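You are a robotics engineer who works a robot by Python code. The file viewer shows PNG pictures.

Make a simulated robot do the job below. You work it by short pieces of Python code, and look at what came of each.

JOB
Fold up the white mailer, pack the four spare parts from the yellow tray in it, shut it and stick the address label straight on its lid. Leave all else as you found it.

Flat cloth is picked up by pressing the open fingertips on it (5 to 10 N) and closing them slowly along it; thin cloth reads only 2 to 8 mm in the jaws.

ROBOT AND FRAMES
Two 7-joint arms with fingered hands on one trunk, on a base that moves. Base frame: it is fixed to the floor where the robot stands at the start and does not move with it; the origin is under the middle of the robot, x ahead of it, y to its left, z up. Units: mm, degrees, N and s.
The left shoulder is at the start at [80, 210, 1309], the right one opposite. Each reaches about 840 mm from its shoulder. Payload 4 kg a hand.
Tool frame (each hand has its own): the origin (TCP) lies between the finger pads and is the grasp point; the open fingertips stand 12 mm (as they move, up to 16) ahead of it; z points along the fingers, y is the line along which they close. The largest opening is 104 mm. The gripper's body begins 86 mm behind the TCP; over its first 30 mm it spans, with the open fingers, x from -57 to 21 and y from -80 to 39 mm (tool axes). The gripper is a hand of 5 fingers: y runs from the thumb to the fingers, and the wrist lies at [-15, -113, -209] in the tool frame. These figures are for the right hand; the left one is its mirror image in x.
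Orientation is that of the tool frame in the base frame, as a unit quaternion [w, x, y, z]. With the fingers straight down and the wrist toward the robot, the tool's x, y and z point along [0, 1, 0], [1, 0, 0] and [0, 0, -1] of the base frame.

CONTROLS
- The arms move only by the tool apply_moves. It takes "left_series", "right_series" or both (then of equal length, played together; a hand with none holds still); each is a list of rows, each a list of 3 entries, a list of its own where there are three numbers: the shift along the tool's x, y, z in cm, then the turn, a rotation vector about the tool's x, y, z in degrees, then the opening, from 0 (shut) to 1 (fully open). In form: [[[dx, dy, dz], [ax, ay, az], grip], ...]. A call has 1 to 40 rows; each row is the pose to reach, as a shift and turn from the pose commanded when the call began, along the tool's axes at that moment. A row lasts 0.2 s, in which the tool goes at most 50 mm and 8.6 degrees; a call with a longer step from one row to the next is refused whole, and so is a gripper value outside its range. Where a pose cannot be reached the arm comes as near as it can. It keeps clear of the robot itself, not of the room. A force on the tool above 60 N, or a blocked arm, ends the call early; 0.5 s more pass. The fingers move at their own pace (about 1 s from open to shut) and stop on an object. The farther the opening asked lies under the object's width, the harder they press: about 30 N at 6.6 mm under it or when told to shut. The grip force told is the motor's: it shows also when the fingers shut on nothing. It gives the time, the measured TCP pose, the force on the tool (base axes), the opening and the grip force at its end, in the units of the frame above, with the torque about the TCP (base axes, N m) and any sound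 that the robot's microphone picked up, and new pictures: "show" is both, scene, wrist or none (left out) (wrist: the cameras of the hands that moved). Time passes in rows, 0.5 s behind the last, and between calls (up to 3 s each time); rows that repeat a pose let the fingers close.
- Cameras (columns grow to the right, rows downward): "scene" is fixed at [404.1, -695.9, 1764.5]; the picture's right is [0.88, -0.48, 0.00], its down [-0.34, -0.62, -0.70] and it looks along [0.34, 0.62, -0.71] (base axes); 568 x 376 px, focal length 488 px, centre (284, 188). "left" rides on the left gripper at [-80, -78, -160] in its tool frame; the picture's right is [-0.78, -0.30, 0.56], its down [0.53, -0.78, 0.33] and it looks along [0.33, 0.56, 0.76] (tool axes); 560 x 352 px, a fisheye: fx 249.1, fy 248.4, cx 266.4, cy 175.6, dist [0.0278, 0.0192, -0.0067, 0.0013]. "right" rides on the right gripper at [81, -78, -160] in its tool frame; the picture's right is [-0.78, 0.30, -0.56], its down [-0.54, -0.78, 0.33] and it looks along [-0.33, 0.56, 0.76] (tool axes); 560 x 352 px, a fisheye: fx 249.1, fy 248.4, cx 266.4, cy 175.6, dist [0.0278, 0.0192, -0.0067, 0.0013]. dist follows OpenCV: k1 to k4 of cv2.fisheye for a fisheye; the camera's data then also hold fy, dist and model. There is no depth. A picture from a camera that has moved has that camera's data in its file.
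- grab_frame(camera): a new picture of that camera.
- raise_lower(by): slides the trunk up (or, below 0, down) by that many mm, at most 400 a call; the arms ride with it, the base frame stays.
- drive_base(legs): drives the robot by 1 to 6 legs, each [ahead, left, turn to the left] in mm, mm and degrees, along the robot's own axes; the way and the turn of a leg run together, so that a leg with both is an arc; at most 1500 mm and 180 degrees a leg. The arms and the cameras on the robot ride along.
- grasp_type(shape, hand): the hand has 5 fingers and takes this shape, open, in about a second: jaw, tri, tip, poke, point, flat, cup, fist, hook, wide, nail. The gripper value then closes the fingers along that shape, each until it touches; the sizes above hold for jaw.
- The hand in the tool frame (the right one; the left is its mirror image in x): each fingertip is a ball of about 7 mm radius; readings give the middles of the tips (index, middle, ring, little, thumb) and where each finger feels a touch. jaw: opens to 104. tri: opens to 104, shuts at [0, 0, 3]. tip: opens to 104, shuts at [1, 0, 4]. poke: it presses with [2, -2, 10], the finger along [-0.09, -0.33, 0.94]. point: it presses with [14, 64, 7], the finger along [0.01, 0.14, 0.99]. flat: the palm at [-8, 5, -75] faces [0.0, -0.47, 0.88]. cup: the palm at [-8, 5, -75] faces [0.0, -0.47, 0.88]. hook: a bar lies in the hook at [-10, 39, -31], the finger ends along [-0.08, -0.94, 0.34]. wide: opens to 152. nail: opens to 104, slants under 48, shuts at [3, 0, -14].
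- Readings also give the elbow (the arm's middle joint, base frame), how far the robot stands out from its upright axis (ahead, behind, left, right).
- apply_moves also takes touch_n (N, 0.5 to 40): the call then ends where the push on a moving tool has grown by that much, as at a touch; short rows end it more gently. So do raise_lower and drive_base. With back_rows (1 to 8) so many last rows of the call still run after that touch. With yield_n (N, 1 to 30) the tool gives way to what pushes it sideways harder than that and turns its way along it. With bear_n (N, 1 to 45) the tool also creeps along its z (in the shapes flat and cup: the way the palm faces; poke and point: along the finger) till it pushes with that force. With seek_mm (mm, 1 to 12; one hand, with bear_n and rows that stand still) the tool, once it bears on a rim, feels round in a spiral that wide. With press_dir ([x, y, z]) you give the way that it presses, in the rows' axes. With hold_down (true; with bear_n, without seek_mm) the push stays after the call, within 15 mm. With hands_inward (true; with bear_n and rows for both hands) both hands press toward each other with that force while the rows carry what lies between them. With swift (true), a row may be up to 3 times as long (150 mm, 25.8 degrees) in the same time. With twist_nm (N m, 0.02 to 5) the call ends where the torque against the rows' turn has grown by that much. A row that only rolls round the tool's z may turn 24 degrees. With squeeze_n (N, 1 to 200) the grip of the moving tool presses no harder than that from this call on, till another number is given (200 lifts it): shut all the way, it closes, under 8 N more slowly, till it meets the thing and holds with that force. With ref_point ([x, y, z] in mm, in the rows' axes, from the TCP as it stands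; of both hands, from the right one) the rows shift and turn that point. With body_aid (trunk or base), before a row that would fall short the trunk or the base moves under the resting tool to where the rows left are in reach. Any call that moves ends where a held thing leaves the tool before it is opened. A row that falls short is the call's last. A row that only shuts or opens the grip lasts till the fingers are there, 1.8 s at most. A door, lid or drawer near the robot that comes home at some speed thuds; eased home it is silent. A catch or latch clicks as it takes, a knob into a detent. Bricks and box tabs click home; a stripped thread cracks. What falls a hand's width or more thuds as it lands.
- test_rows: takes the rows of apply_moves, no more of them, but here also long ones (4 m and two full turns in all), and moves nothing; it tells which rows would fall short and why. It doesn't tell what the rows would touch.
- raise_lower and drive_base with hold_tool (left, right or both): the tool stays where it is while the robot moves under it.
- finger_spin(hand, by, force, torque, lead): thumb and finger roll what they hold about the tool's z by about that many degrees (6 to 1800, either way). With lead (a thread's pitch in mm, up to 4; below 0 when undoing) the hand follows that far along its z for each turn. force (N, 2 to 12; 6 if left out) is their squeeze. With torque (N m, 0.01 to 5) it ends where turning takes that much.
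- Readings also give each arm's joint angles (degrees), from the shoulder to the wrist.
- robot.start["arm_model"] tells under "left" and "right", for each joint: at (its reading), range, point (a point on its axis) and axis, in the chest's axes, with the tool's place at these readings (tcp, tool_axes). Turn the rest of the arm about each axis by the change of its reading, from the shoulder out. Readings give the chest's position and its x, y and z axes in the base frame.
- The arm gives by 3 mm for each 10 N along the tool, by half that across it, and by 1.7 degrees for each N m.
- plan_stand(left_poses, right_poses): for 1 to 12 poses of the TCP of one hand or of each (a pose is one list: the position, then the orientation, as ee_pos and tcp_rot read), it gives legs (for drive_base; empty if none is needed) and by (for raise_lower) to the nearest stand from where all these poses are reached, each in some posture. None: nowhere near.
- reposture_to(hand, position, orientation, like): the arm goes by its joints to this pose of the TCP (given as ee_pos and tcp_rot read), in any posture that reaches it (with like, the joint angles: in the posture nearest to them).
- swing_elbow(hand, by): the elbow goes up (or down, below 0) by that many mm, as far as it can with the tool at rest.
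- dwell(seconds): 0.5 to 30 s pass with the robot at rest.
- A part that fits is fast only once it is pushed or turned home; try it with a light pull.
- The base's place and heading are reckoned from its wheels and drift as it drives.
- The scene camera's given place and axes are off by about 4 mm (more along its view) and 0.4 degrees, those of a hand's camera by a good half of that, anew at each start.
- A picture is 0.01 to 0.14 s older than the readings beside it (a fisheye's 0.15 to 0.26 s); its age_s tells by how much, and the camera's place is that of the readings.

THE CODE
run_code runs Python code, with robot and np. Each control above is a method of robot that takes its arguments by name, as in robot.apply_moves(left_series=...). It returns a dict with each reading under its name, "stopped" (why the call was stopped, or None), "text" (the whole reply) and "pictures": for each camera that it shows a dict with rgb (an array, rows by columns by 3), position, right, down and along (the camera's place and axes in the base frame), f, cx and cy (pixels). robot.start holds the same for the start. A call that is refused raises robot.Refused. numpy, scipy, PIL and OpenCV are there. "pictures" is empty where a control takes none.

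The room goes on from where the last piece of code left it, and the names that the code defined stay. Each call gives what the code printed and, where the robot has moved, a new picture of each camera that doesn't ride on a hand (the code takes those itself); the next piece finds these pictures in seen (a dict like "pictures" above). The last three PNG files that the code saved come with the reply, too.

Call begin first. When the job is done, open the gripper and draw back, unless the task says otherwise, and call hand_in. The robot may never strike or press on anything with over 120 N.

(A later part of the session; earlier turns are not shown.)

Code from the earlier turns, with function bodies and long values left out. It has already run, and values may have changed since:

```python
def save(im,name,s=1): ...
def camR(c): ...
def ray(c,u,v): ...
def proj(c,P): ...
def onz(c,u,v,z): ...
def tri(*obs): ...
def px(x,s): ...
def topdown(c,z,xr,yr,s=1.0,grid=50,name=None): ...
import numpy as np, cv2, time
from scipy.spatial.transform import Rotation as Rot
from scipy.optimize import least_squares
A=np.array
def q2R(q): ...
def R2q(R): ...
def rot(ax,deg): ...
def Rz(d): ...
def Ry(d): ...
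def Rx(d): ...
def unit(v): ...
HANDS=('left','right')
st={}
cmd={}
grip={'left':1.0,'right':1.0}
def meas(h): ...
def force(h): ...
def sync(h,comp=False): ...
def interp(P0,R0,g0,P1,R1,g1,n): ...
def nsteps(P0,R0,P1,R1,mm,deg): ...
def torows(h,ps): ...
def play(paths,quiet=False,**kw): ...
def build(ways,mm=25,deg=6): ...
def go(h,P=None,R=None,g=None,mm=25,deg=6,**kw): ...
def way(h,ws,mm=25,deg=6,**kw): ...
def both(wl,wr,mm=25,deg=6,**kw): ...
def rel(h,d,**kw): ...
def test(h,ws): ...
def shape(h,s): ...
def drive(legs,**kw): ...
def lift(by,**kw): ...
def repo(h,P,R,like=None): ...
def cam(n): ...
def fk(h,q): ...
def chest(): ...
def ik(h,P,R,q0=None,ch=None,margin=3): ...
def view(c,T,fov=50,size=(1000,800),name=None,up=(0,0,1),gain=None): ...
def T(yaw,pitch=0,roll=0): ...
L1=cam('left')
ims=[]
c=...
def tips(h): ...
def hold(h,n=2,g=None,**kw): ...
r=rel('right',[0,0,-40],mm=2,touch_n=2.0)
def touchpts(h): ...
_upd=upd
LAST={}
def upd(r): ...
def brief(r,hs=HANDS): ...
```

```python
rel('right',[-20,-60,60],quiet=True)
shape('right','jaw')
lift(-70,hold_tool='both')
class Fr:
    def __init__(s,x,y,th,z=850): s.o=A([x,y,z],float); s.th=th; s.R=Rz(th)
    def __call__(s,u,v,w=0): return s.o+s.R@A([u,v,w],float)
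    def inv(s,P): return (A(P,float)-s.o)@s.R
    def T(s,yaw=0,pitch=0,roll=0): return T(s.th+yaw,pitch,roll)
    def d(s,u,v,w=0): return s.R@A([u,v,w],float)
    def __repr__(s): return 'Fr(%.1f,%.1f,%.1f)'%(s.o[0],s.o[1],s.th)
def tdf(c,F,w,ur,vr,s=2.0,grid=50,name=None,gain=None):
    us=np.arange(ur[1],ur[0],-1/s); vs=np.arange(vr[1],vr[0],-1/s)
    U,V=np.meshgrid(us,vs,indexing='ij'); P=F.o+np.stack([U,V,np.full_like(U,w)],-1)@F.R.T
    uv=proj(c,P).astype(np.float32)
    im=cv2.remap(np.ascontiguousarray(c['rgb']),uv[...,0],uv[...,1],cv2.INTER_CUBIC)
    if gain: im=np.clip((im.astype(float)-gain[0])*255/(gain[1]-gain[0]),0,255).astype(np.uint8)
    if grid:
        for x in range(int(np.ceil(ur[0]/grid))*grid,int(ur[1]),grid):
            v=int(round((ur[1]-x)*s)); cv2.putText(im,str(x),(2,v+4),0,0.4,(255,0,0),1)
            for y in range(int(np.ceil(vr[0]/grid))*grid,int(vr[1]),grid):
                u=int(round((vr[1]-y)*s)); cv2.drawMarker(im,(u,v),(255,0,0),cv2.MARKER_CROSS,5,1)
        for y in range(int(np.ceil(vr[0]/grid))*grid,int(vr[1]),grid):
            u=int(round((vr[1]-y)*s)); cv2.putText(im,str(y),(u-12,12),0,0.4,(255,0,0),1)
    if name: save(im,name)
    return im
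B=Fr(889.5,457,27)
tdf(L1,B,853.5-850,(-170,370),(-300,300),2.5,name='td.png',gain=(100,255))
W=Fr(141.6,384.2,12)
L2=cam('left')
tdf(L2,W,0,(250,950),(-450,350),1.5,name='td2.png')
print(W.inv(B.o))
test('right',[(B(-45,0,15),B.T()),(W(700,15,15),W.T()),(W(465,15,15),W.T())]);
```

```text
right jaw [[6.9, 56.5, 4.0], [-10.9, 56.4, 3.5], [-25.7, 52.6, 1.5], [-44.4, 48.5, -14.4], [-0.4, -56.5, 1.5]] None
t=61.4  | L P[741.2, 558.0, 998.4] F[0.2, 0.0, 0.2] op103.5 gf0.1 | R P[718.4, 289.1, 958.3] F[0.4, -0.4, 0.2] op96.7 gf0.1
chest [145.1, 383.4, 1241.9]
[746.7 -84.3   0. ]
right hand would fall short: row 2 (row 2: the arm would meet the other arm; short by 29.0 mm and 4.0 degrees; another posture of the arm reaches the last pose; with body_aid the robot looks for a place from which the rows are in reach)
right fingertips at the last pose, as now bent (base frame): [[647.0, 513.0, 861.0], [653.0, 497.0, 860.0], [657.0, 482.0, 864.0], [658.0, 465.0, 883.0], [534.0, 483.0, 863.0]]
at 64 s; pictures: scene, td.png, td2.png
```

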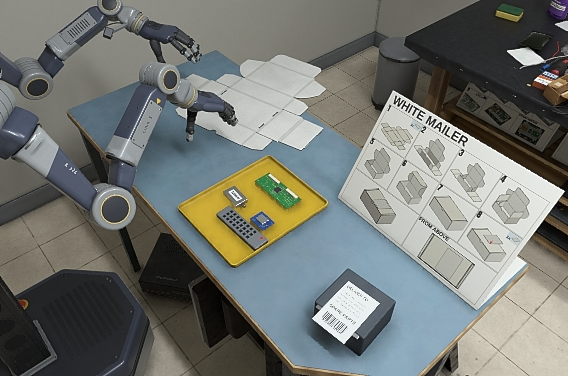

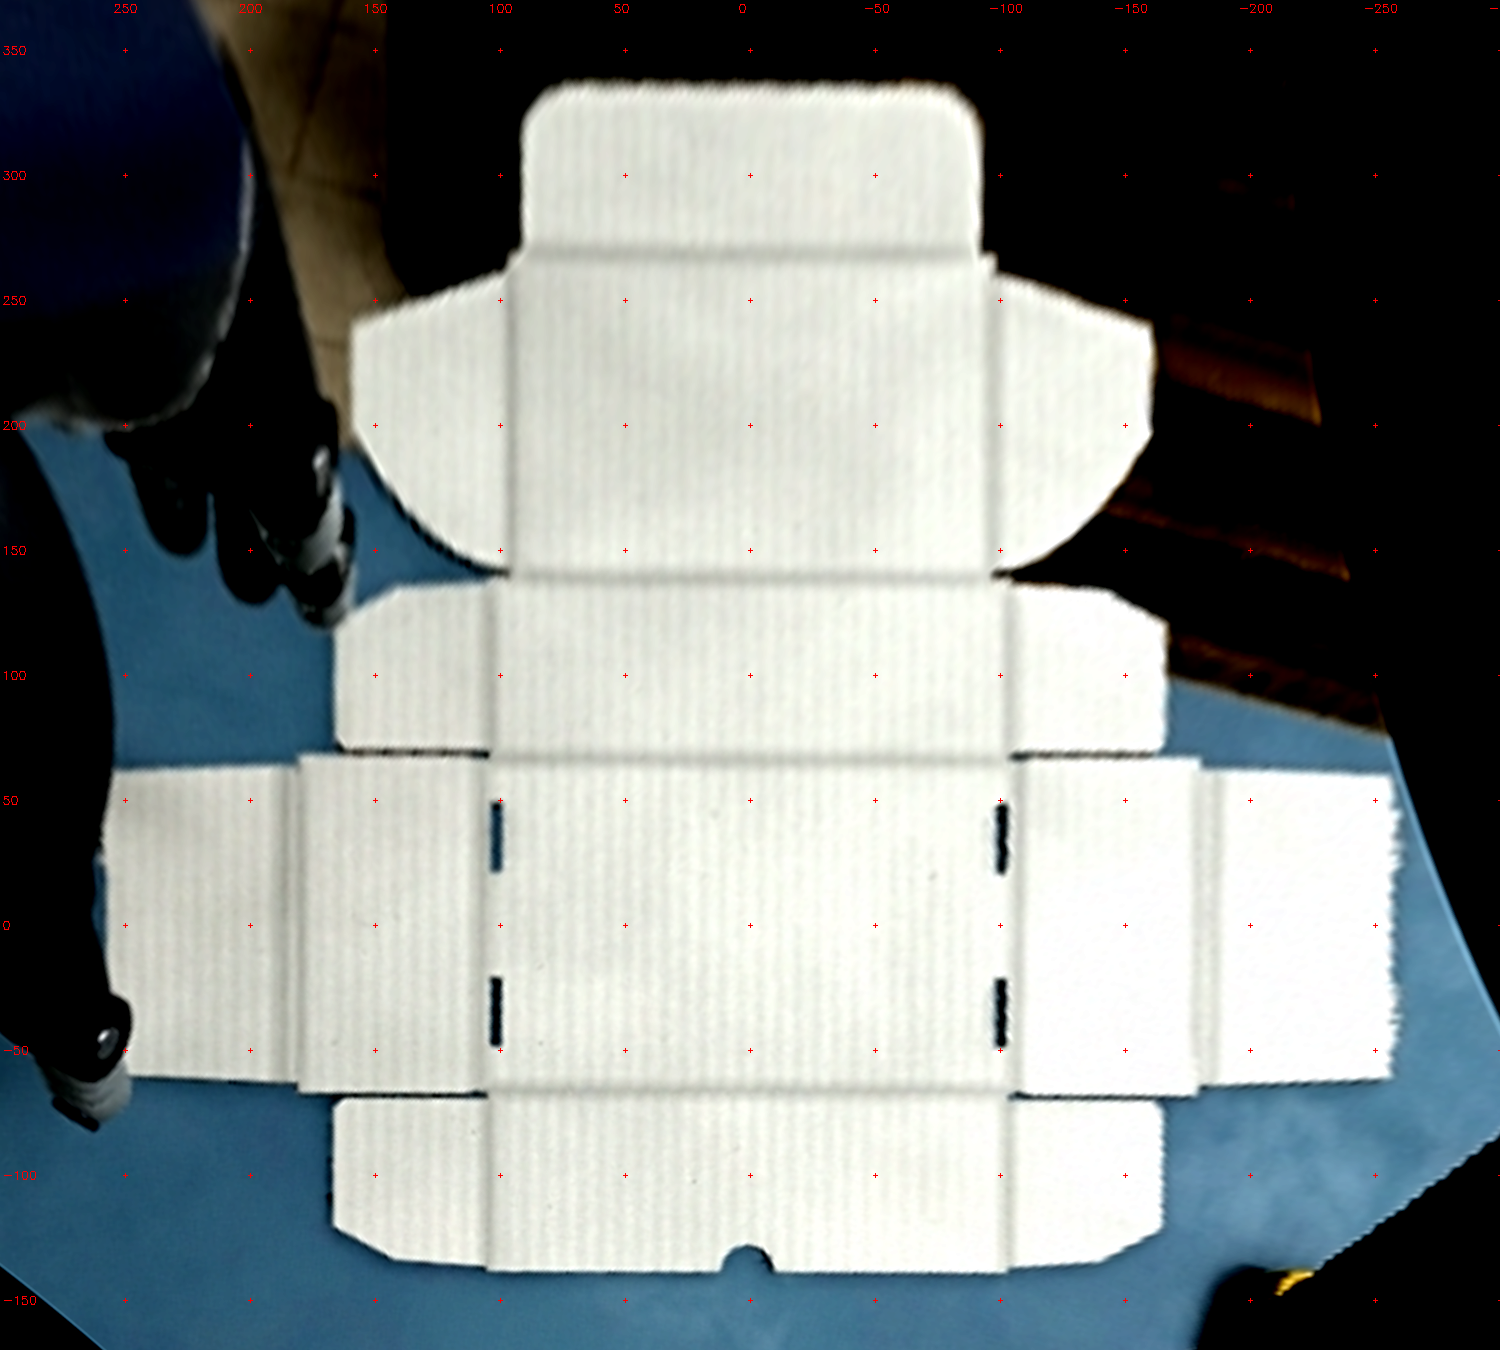

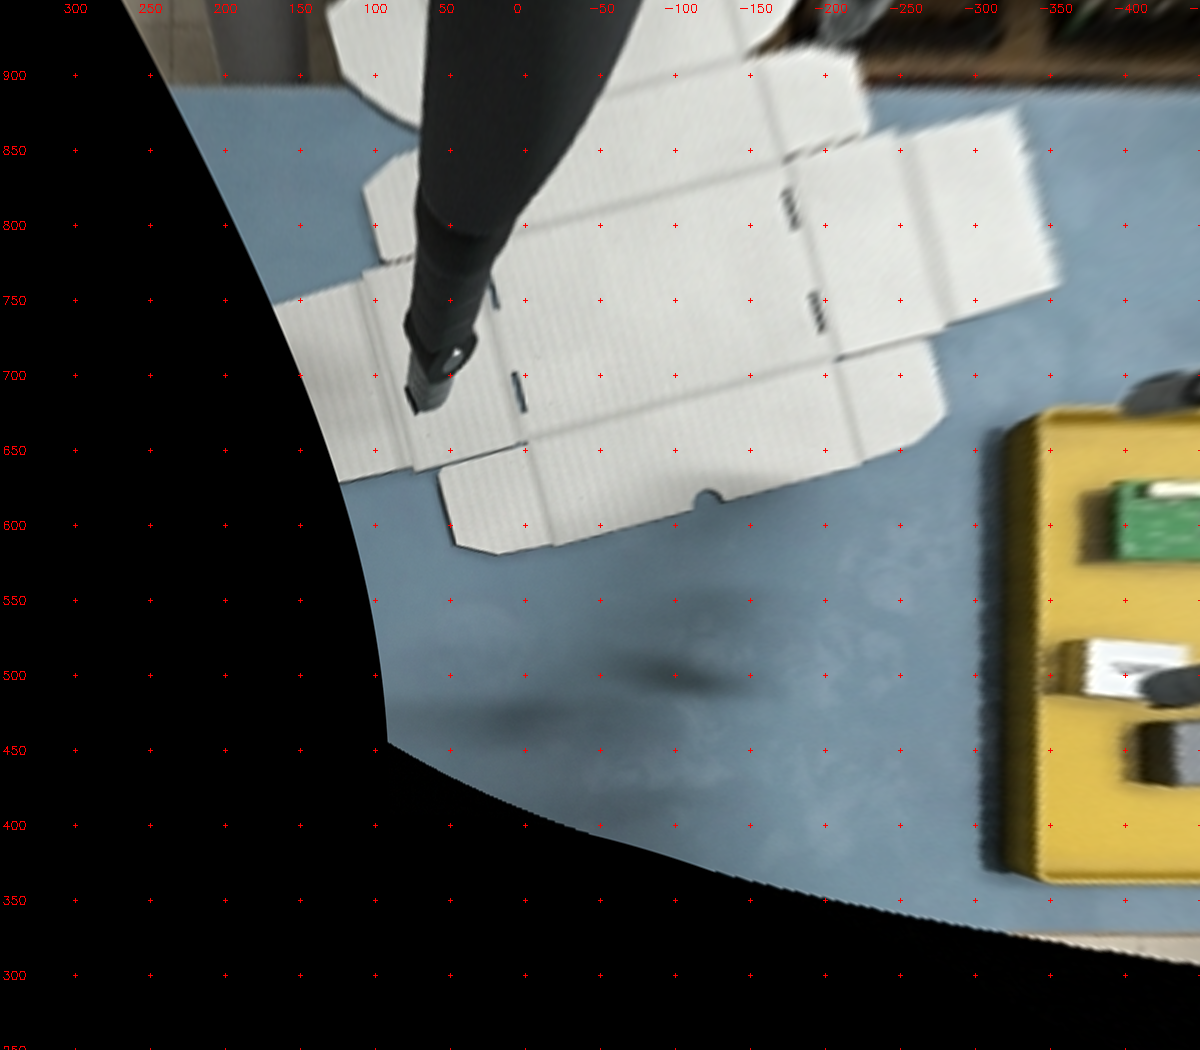

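```python
for h in HANDS: sync(h)
go('left',W(560,260,170),W.T(-15,5),quiet=True)
go('right',B(-45,0,45),B.T(),0.8,quiet=True); sync('right')
go('right',B(-45,0,25),B.T(),quiet=True)
rel('right',[0,0,-20],mm=2,touch_n=4)
hold('right',5,bear_n=8)
save(cam('left')['rgb'],'l.png',2)
z=cmd['right'][0][2]-850
r=way('right',[(W(700,10,z),W.T())],mm=8,deg=2,bear_n=8)
save(cam('left')['rgb'],'l2.png',2)
```

```text
t=73.5 STOP:stopped in row 8 (right hand): the force on the tool changed by as much as was asked; the commanded pose now l | R P[851.7, 438.0, 863.9] F[-0.8, -0.6, 0.8] op83.5 gf0.0 touch[None, [899.5, 454.9, 852.0], None, None, None]
t=74.8  | R P[853.1, 438.4, 864.0] F[-0.9, 0.0, 8.7] op82.4 gf0.0 touch[None, [900.7, 453.3, 853.4], None, None, [802.6, 415.7, 853.6]]
    left_mean force: [-0.32, 0.16, 0.0]
    right_mean force: [-0.16, 0.09, 6.08]
t=78.0  | R P[824.1, 537.4, 864.7] F[0.3, -2.9, 8.0] op83.1 gf0.0 touch[None, [875.7, 538.9, 853.8], None, None, None]
at 78 s; pictures: scene, l.png, l2.png
```

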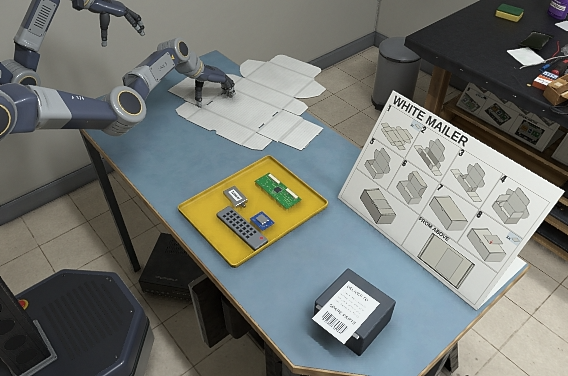

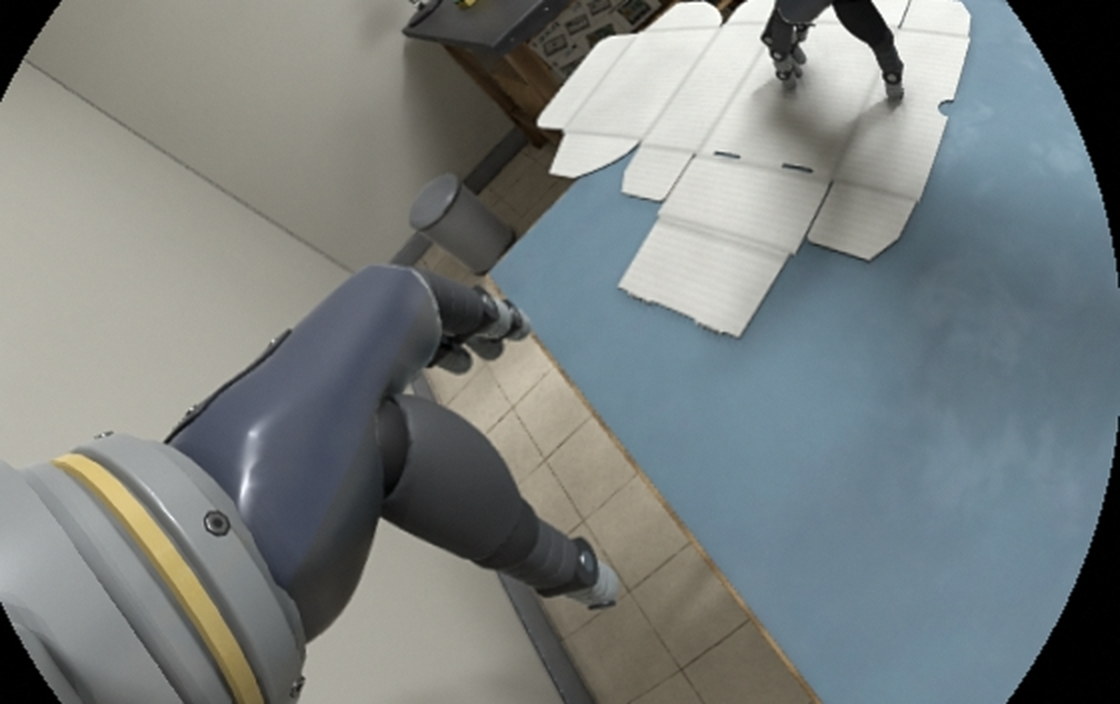

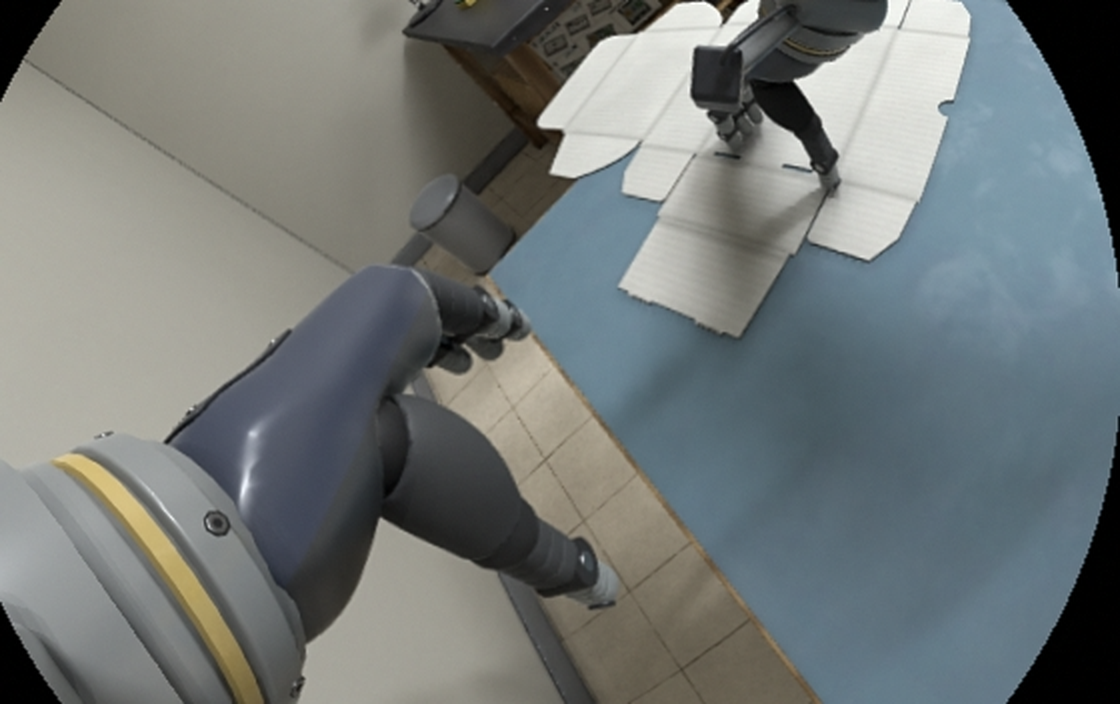

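```python
rel('right',[0,0,50],quiet=True)
shape('right','flat'); sync('right')
def at(Ptip,R,off): return A(Ptip,float)-R@A(off,float)
MID=A([-10.7,102.8,-15.6])
Rr=B.T(0,8)
go('right',at(B(0,0,35),Rr,MID),Rr,quiet=True); sync('right'); print(B.inv(tips('right')))
rel('right',[0,0,-35],mm=2,touch_n=3)
dn=lambda R:[float(x) for x in R.T@A([0,0,-1.])]
hold('right',5,bear_n=6,press_dir=dn(Rr))
c0=cam('left')
r=rel('right',W.d(0,30),mm=5,bear_n=6,press_dir=dn(Rr))
save(np.vstack([c0['rgb'][:200],cam('left')['rgb'][:200]]),'l2.png',2)
```

```text
right flat [[10.4, 91.3, -20.8], [-11.3, 103.9, -16.0], [-32.4, 91.9, -18.3], [-53.8, 73.3, -32.7], [45.5, 53.0, -45.9]] None
[[ -6.   22.9  45.7]
 [  4.8  -0.1  40.7]
 [ -4.9 -21.7  44.7]
 [-30.5 -43.   50. ]
 [-48.6  52.3  61.4]]
t=85.7  | R P[794.7, 421.4, 821.8] F[0.5, 0.2, 2.5] op0.0 gf0.1 touch[None, [891.6, 459.6, 853.7], None, None, None]
t=87.2  | R P[795.8, 421.5, 820.0] F[-1.1, 0.0, 5.0] op0.0 gf0.1 touch[None, [893.4, 458.7, 852.7], None, None, None]
    left_mean force: [-0.07, -0.05, 0.33]
    right_mean force: [-1.19, -0.28, 4.49]
t=88.8  | R P[790.9, 447.1, 821.0] F[0.6, -3.0, 6.5] op0.0 gf0.1 touch[None, [887.8, 481.5, 853.5], None, None, None]
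at 89 s; pictures: scene, l2.png
```

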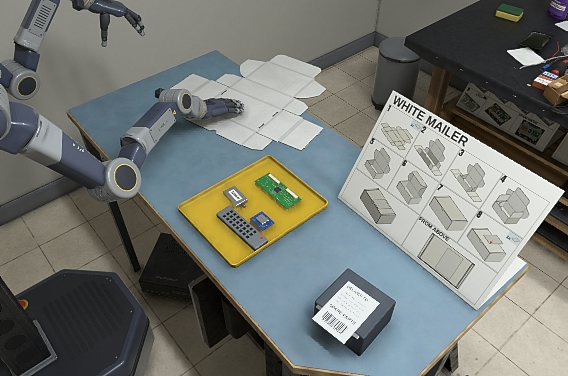

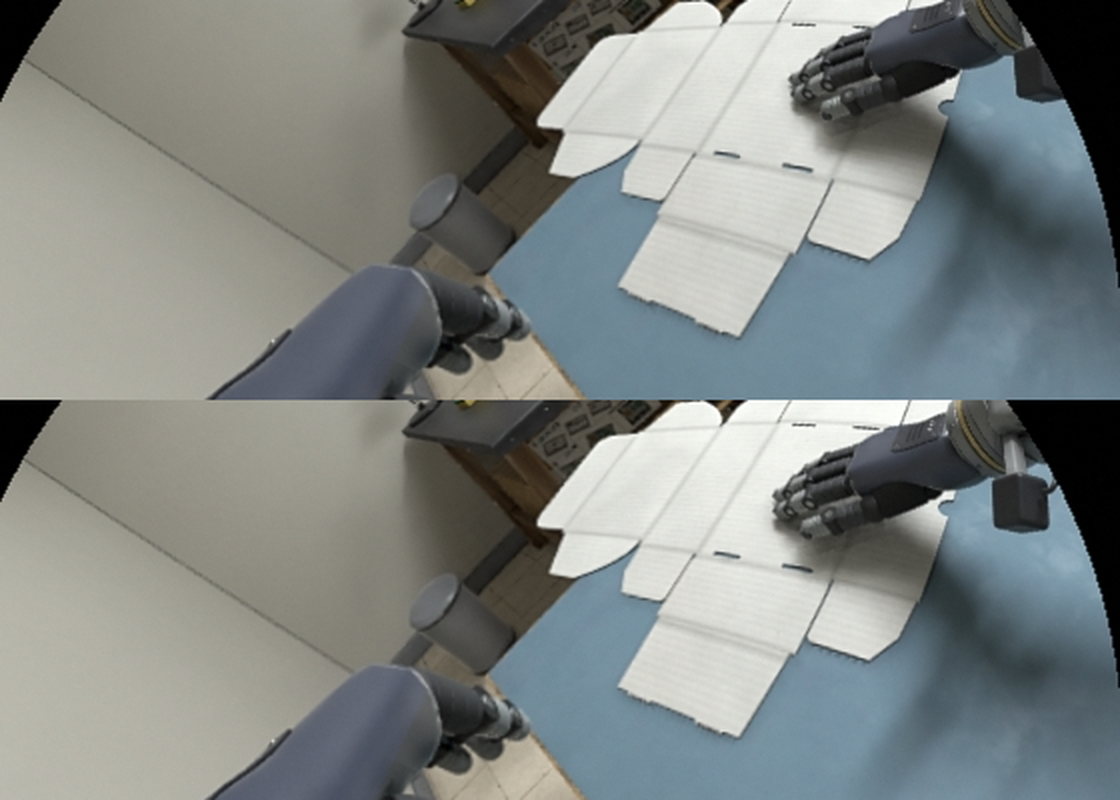

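```python
rel('right',[0,0,70],quiet=True)
go('right',W(620,-200,130),W.T(0,10),quiet=True)
shape('right','point'); shape('left','point')
lift(-70,hold_tool='both')
def tipoff(h,i=0): return A(st[h+'_fingertips'][i],float)
Rl=B.T(-10,8); Rr=B.T(-15,18)
test('left',[(at(B(80,180,50),Rl,tipoff('left')),Rl),(at(B(80,180,7),Rl,tipoff('left')),Rl),(at(W(590,195,7),W.T(-10,8),tipoff('left')),W.T(-10,8))])
test('right',[(at(B(80,-180,50),Rr,tipoff('right')),Rr),(at(B(80,-180,7),Rr,tipoff('right')),Rr),(at(W(590,-165,7),Rr,tipoff('right')),Rr)]);
```

```text
right point [[13.9, 65.0, -1.2], [-9.2, -8.5, -54.9], [-25.1, -10.5, -56.5], [-35.6, -11.3, -62.8], [18.3, 33.6, -26.8]] None
left point [[-13.6, 61.3, 1.3], [9.9, -6.5, -54.7], [24.9, -10.4, -56.4], [36.0, -10.1, -62.4], [-19.5, 34.4, -26.6]] None
t=96.1  | L P[635.0, 753.5, 1015.4] F[0.1, -0.2, -0.5] op0.0 gf0.1 | R P[792.4, 318.5, 980.3] F[0.3, 0.5, -0.1] op95.8 gf0.0
chest [144.4, 384.2, 1172.5]
every row is in reach
left fingertips at the last pose, as now bent (base frame): [[679.0, 698.0, 858.0], [604.0, 717.0, 909.0], [601.0, 733.0, 913.0], [599.0, 745.0, 917.0], [647.0, 693.0, 884.0]]
every row is in reach
right fingertips at the last pose, as now bent (base frame): [[752.0, 346.0, 857.0], [674.0, 306.0, 891.0], [674.0, 289.0, 895.0], [676.0, 277.0, 899.0], [714.0, 342.0, 873.0]]
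at 96 s; pictures: scene
```

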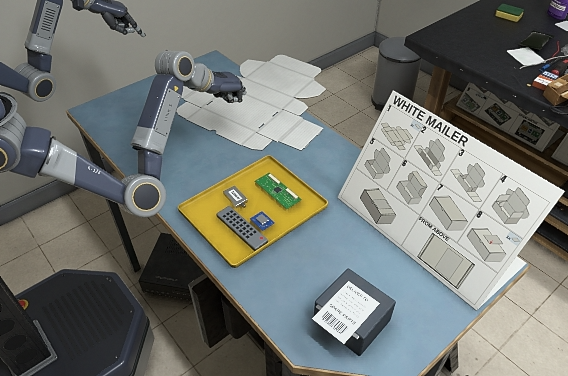

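```python
def elb(): print('elbows',[W.inv(st[h+'_elbow']).round() for h in HANDS])
def fine(h,P,R,tol=0.8,n=2):
    "free-air closed loop"
    for i in range(n):
        sync(h)
        if np.linalg.norm(cmd[h][0]-P)<tol and np.degrees(Rot.from_matrix(cmd[h][1].T@R).magnitude())<0.4: break
        go(h,P,R,quiet=True)
for h in HANDS: sync(h)
both([(at(B(82,182,60),Rl,tipoff('left')),Rl)],[(at(B(82,-182,60),Rr,tipoff('right')),Rr)])
for h in HANDS: sync(h)
both([(at(B(82,182,20),Rl,tipoff('left')),Rl)],[(at(B(82,-182,20),Rr,tipoff('right')),Rr)],mm=10)
elb(); print(B.inv(tips('left')[0]),B.inv(tips('right')[0]))
cl,cr=cam('left'),cam('right')
save(np.vstack([cl['rgb'],cr['rgb']]),'l2.png',2)
a=tdf(cl,B,3.5,(-100,200),(0,300),2);b=tdf(cr,B,3.5,(-100,200),(-300,0),2); save(np.hstack([a,b]),'td.png')
```

```text
t=98.6  | L P[817.4, 652.5, 904.8] F[-0.4, 0.0, -0.1] op0.0 gf0.1 | R P[990.9, 307.9, 890.8] F[0.2, -0.6, -0.5] op95.8 gf0.1
t=100.6  | L P[823.7, 649.1, 866.3] F[0.2, 0.3, 0.4] op0.0 gf0.1 | R P[989.7, 303.4, 849.6] F[0.2, -0.4, -0.5] op95.8 gf0.0
elbows [array([304., 210., 121.]), array([ 337., -279.,  183.])]
[ 84.1 178.6  20.8] [  80.  -184.4   18.4]
at 101 s; pictures: scene, l2.png, td.png
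```

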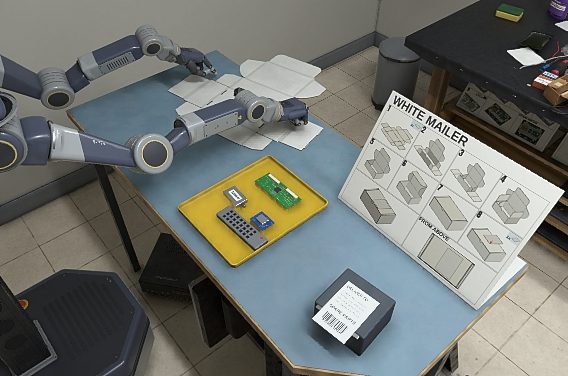

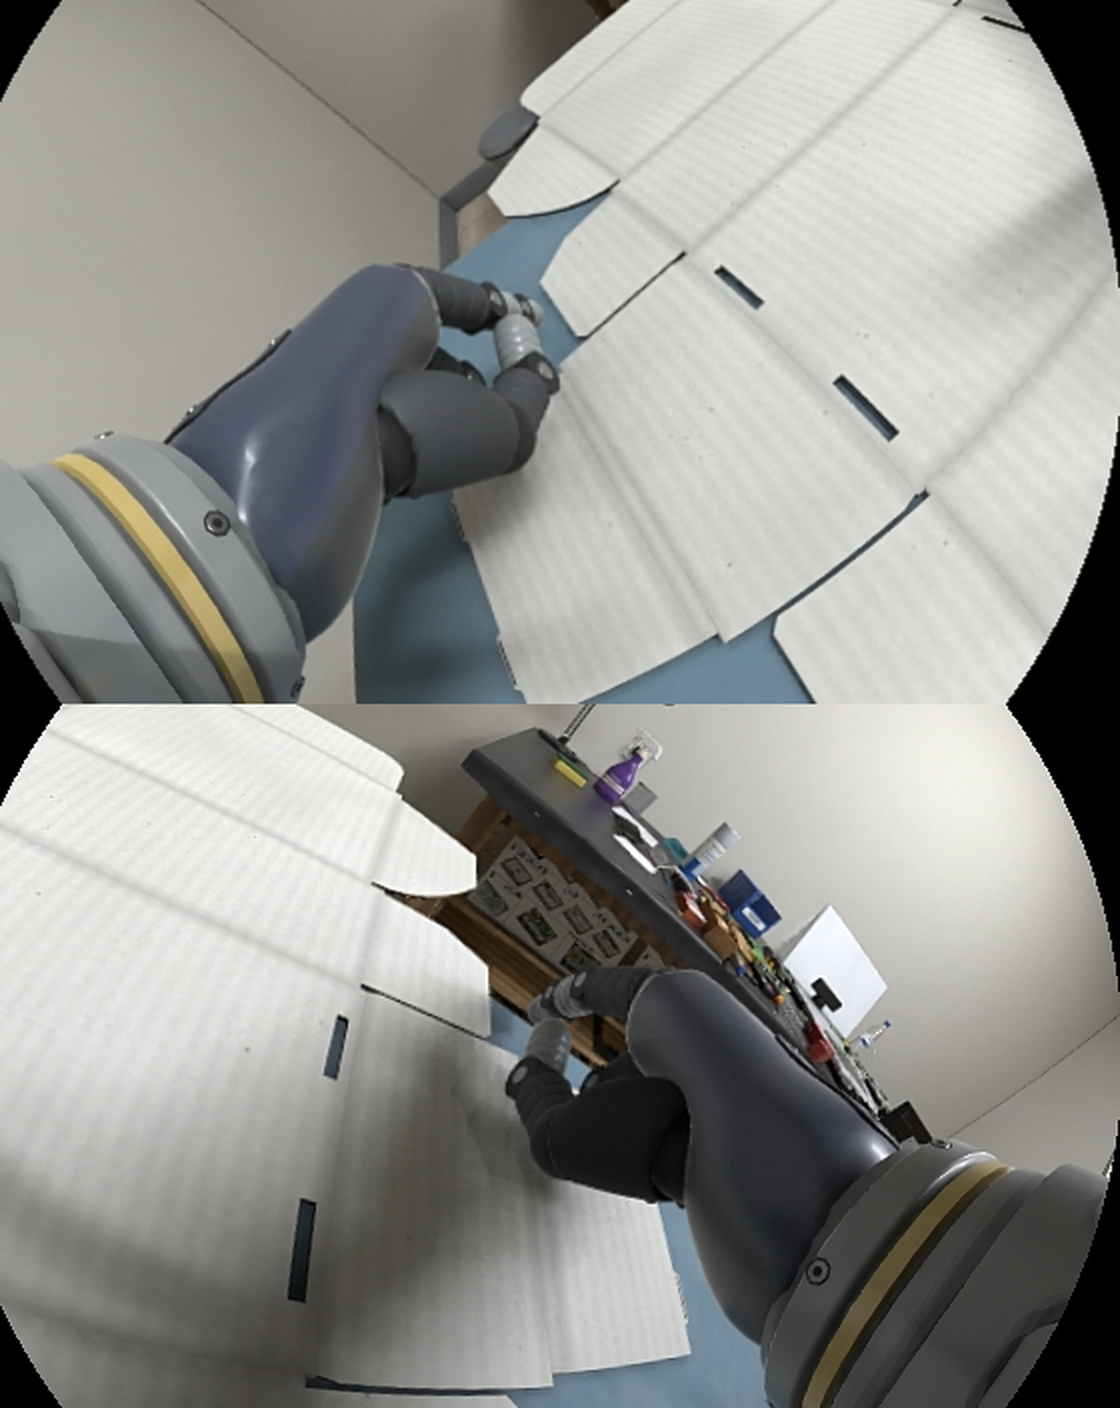

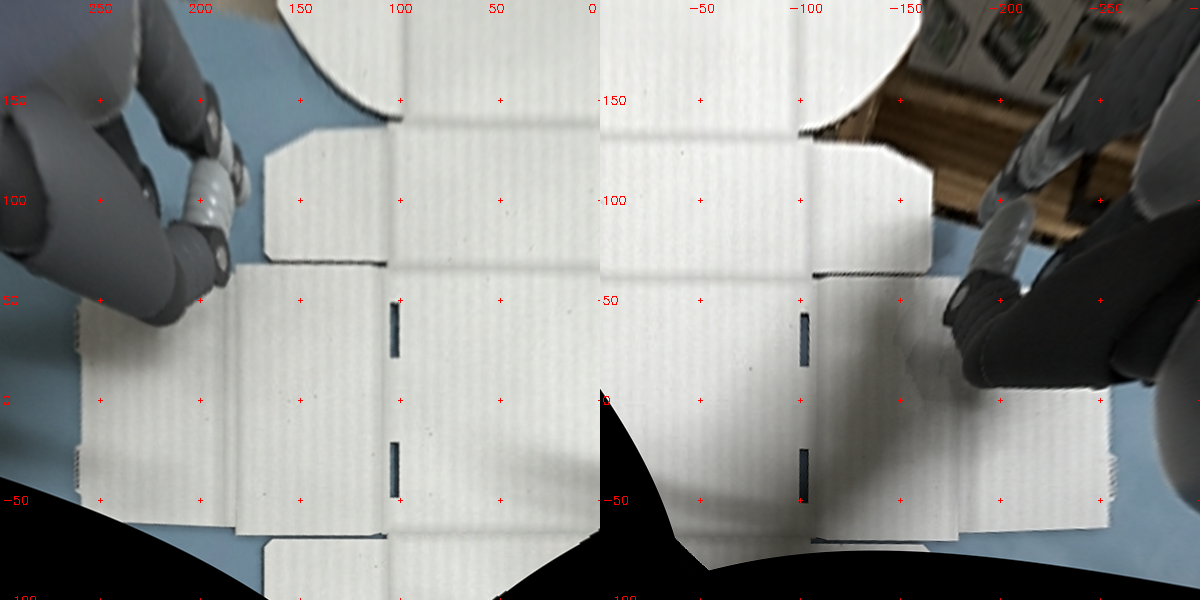

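```python
fine('left',at(B(79,178,14),Rl,tipoff('left')),Rl); fine('right',at(B(75,-177,14),Rr,tipoff('right')),Rr)
for h in HANDS:
    rel(h,[0,0,-12],mm=1.5,touch_n=2.5); print(B.inv(tips(h)[0]))
```

```text
t=105.6 STOP:stopped in row 8 (left hand): the force on the tool changed by as much as was asked; the commanded pose now li | L P[821.0, 646.2, 848.9] F[-0.2, -0.1, -0.2] op96.2 gf0.1
[ 84.8 175.6   9.1]
t=108.0 STOP:stopped in row 8 (right hand): the force on the tool changed by as much as was asked; the commanded pose now l | R P[983.0, 306.2, 836.4] F[-1.4, 0.4, 2.0] op0.1 gf0.2 touch[[1037.7, 332.2, 851.4], None, None, None, None]
[  76.  -178.4    7.5]
at 108 s; pictures: scene
```

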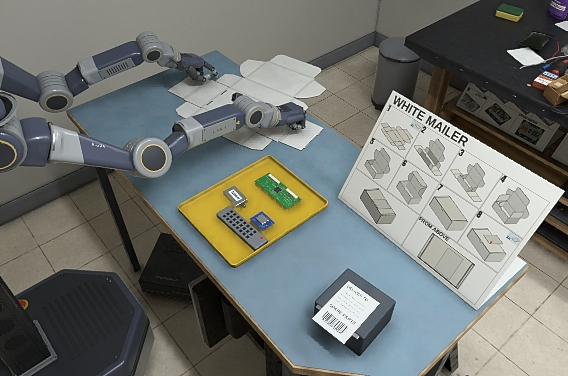

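```python
def WF(a,b,th=0):
    o=W(a,b); return Fr(o[0],o[1],W.th+th)
def tipway(h,pts,R=None):
    P,R0=cmd[h]; R=R0 if R is None else R; off=tipoff(h); out=[]
    for p in pts:
        q=at(p,R,off); q[2]=P[2]; out.append((q,R))
    return out
B1=WF(690,0)
r=both(tipway('left',[B(75,175),B1(75,175)]),tipway('right',[B(71,-174),B1(74,-174)]),mm=7,bear_n=2,press_dir=[0,-0.22,0.975])
cl,cr=cam('left'),cam('right')
a=tdf(cl,B1,3.5,(-150,200),(0,300),2);b=tdf(cr,B1,3.5,(-150,200),(-300,0),2); save(np.hstack([a,b]),'td.png')
print(B1.inv(tips('left')[0]),B1.inv(tips('right')[0])); elb()
```

```text
t=112.3  | L P[789.8, 709.2, 846.0] F[-0.2, -0.8, 2.1] op0.0 gf0.1 touch[[853.1, 714.3, 850.2], None, None, None, None] | R P[868.8, 345.6, 835.4] F[2.1, -0.9, 3.6] op0.1 gf0.0 touch[[923.4, 372.5, 850.1], None, None, None, None]
[ 74.7 175.1   5.7] [  72.1 -174.9    4.8]
elbows [array([271., 236.,  94.]), array([ 248., -286.,   86.])]
at 112 s; pictures: scene, td.png
```

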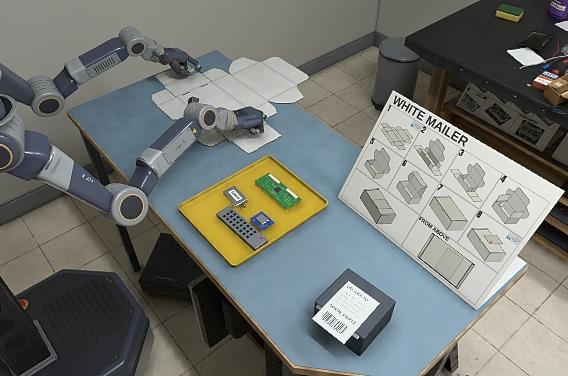

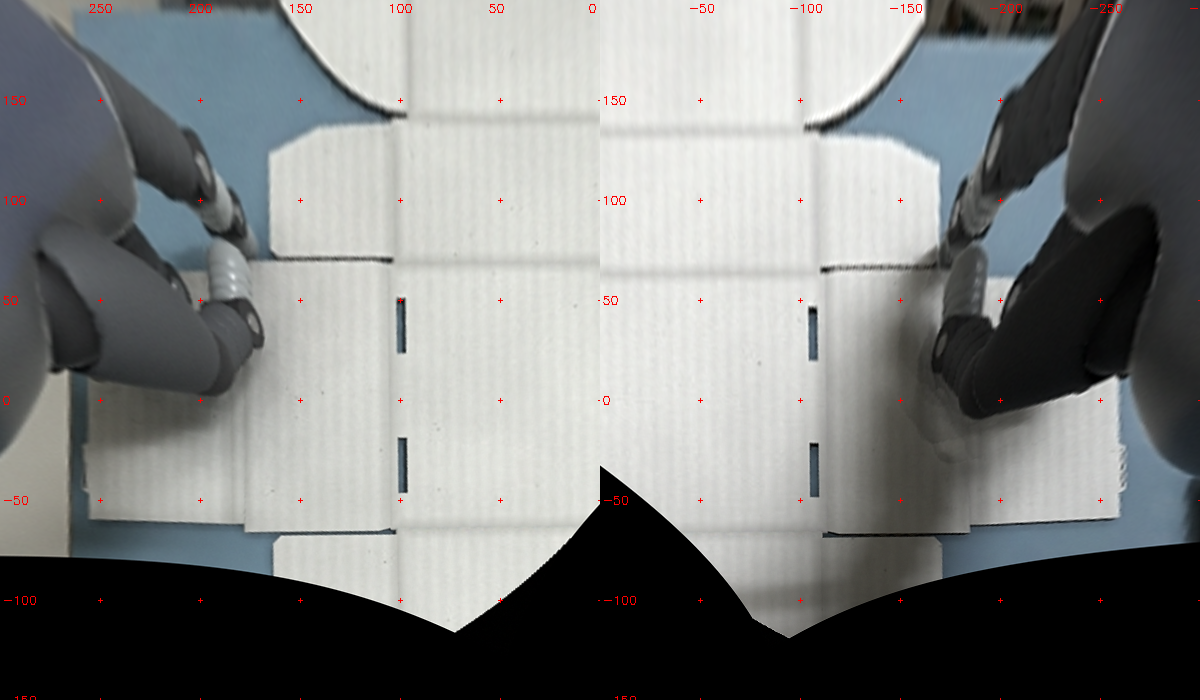

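```python
lift(120,hold_tool='both'); elb()
for h in HANDS: sync(h,True)
B2=WF(520,0)
r=both(tipway('left',[B2(73,175)]),tipway('right',[B2(74,-172)]),mm=8,bear_n=2,press_dir=[0,-0.22,0.975])
cl,cr=cam('left'),cam('right')
a=tdf(cl,B2,3.5,(-150,200),(0,300),2);b=tdf(cr,B2,3.5,(-150,200),(-300,0),2); save(np.hstack([a,b]),'td.png')
print(B2.inv(tips('left')[0]),B2.inv(tips('right')[0])); elb()
both([(cmd['left'][0]+B2.d(6,6,0),),(cmd['left'][0]+B2.d(6,6,80),)],[(cmd['right'][0]+B2.d(6,-6,0),),(cmd['right'][0]+B2.d(6,-6,80),)],mm=12)
```

```text
t=114.8  | L P[789.8, 709.7, 846.4] F[0.7, -0.7, 3.1] op0.0 gf0.1 touch[[851.9, 714.8, 850.1], None, None, None, None] | R P[868.9, 345.0, 835.9] F[2.8, -0.4, 3.0] op96.0 gf0.1 touch[[922.9, 370.9, 851.2], None, None, None, None]
chest [145.7, 383.8, 1291.0]
elbows [array([258., 227., 200.]), array([ 236., -268.,  193.])]
t=119.7  | L P[621.3, 674.2, 846.8] F[0.4, 1.1, 0.9] op0.0 gf0.1 touch[[682.2, 677.7, 851.9], None, None, None, None] | R P[705.8, 316.2, 835.0] F[1.3, 0.0, 4.3] op96.0 gf0.0 touch[[759.5, 342.0, 849.8], None, None, None, None]
[ 72.2 176.3   6.6] [  76.6 -169.2    4.5]
elbows [array([ 89., 218., 142.]), array([  62., -215.,  141.])]
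t=122.5  | L P[626.6, 678.1, 926.9] F[-0.4, -0.6, 0.4] op95.9 gf0.1 | R P[715.1, 309.8, 912.6] F[0.3, -0.3, 0.1] op0.0 gf0.1
at 122 s; pictures: scene, td.png
```

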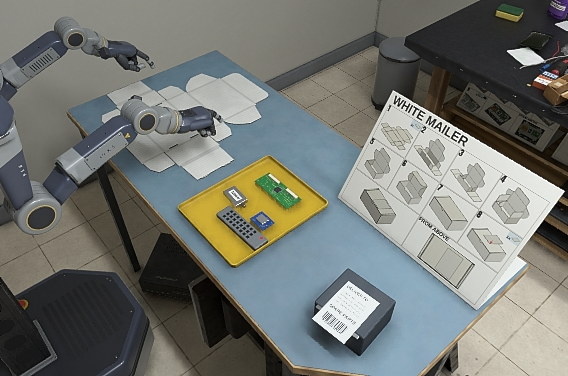

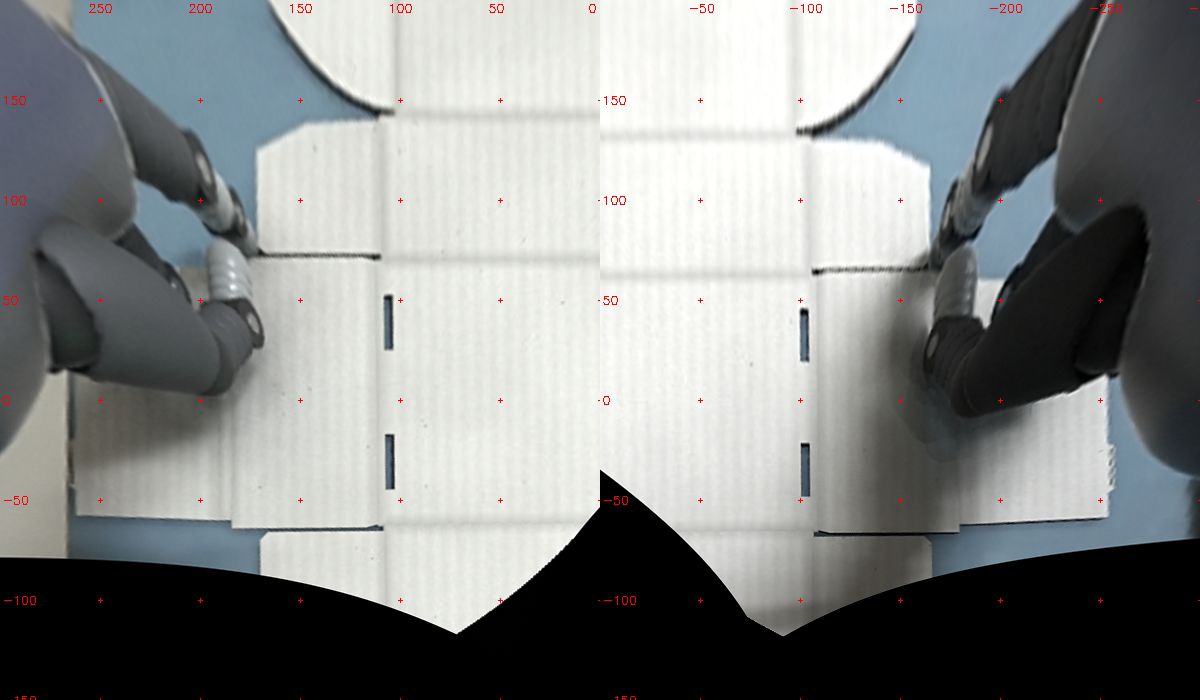

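```python
B=WF(521,2,-0.6)
SL=[(35,101),(-35,101),(35,-101),(-35,-101)]
def slots(c,F,sl=SL,show=None):
    out=[]
    for (u,v) in sl:
        P=F(u,v,3.5); uv=proj(c,P)
        if not(8<uv[0]<552 and 8<uv[1]<344): out.append(None); continue
        im=tdf(c,F,3.5,(u-26,u+26),(v-16,v+16),4,grid=0).astype(float); g=im[...,0]
        bg=np.percentile(g,60); m=(g<bg*0.68).astype(np.uint8)
        n,lab,stt,cen=cv2.connectedComponentsWithStats(m); best=None
        for i in range(1,n):
            x,y,w,h,ar=stt[i]
            if x>0 and y>0 and x+w<g.shape[1] and y+h<g.shape[0] and 85<h<135 and w<40: best=i
        if best is None: out.append(None); continue
        cx,cy=cen[best]; Q=F(u+26-cy/4,v+16-cx/4,3.5); out.append((proj(c,Q),F.inv(Q)[:2]))
    return out
CAL={'left':[],'right':[]}
go('right',W(520,-330,170),W.T(0,10),quiet=True)
for pose in [(-30,80,110,0,0),(0,120,130,-35,5),(0,150,150,-70,0),(-20,30,150,25,-5),(-90,90,90,-10,20),(40,90,170,-10,-10)]:
    go('left',B(*pose[:3]),B.T(*pose[3:]),quiet=True); robot.dwell(seconds=0.5); c=cam('left'); s=slots(c,B); CAL['left'].append((c,s)); print([None if x is None else x[1] for x in s])
go('left',W(520,300,170),W.T(0,10),quiet=True)
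for pose in [(-30,-80,110,0,0),(0,-120,130,35,5),(0,-150,150,70,0),(-20,-30,150,-25,-5),(-90,-90,90,10,20),(40,-90,170,10,-10)]:
    go('right',B(*pose[:3]),B.T(*pose[3:]),quiet=True); robot.dwell(seconds=0.5); c=cam('right'); s=slots(c,B); CAL['right'].append((c,s)); print([None if x is None else x[1] for x in s])
```

```text
[array([ 35.7, 103.8]), array([-34.5, 102.3]), array([ 39.1, -99.4]), array([ -30.8, -100.8])]
[array([ 36.8, 103.1]), array([-33.2, 101.7]), array([ 40.3, -99.7]), array([ -29.5, -101. ])]
[array([ 35.4, 102.1]), array([-34.3, 100.8]), array([  39.1, -100.2]), array([ -30.8, -101.4])]
[None, array([-34.3, 103.2]), array([ 39.2, -99.2]), array([ -30.4, -100.7])]
[None, array([-35. , 102.2]), array([ 38.7, -98.2]), array([-31. , -99.8])]
[array([ 36.7, 103.3]), array([-33.5, 101.8]), array([ 40.1, -99.4]), array([ -29.5, -100.8])]
[array([ 33.2, 100.9]), array([-35.9,  99.6]), None, array([ -32.3, -100.7])]
[array([32.8, 99.9]), array([-36.2,  98.6]), array([  36. , -100.8]), array([ -33.1, -102.1])]
[array([ 32.8, 102.7]), array([-36.7, 101.5]), array([ 36.3, -99.1]), array([ -32.9, -100.4])]
[array([ 33.6, 101.5]), array([-35.3, 100.3]), None, array([ -32.2, -100.6])]
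[array([ 32.1, 100.6]), array([-37.1,  99.1]), None, array([ -34. , -100.9])]
[array([ 34.6, 101.1]), array([-35.2,  99.8]), array([ 37.4, -99.9]), array([ -31.7, -100.9])]
at 161 s; pictures: scene
```

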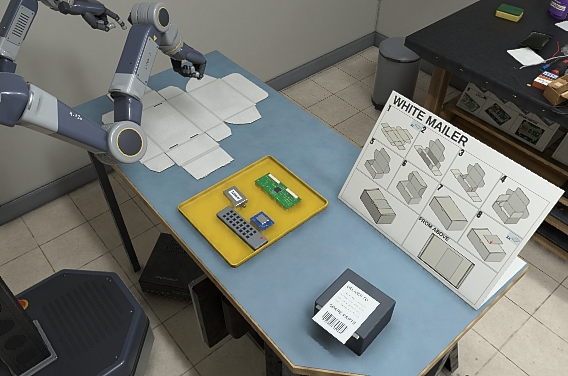

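```python
def corr(c,x):
    R=camR(c); c=dict(c); c['position']=A(c['position'])+R@x[:3]; R2=R@Rot.from_rotvec(np.radians(x[3:6])).as_matrix()
    c['right'],c['down'],c['along']=R2.T; return c
def res(x):
    F=Fr(B.o[0]+x[12],B.o[1]+x[13],B.th+x[14]); out=[]
    for k,h in enumerate(HANDS):
        for c,s in CAL[h]:
            c2=corr(c,x[6*k:6*k+6])
            for (u,v),o in zip(SL,s):
                if o is None: continue
                Q=F.inv(onz(c2,*o[0],853.5)); out+=list((Q[:2]-A([np.sign(u)*x[15],np.sign(v)*x[16]]))/0.7)
        out+=list(x[6*k:6*k+3]/2.0)+list(x[6*k+3:6*k+6]/0.25)
    return A(out)
s=least_squares(res,np.r_[np.zeros(15),35,101]); x=s.x
print(np.round(x,2).tolist(),np.sqrt(np.mean(s.fun**2)))
CX={'left':x[:6].copy(),'right':x[6:12].copy()}
B=Fr(B.o[0]+x[12],B.o[1]+x[13],B.th+x[14]); print(B,W.inv(B.o))
def cam(n):
    c=robot.grab_frame(camera=n)['pictures'][n]
    return corr(c,CX[n]) if n in CX else c
tdf(corr(CAL['left'][5][0],CX['left']),B,3.5,(-170,370),(-300,300),2.5,name='td.png',gain=(100,255));
```

```text
[-0.6, 1.32, -2.53, 0.22, 0.22, 0.25, 2.23, -2.41, -3.54, -0.43, -0.15, 0.24, 0.63, 0.93, 0.62, 35.11, 101.84] 0.8099548903097888
Fr(651.4,495.4,12.0) [521.8   2.8   0. ]
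at 161 s; pictures: td.png
```

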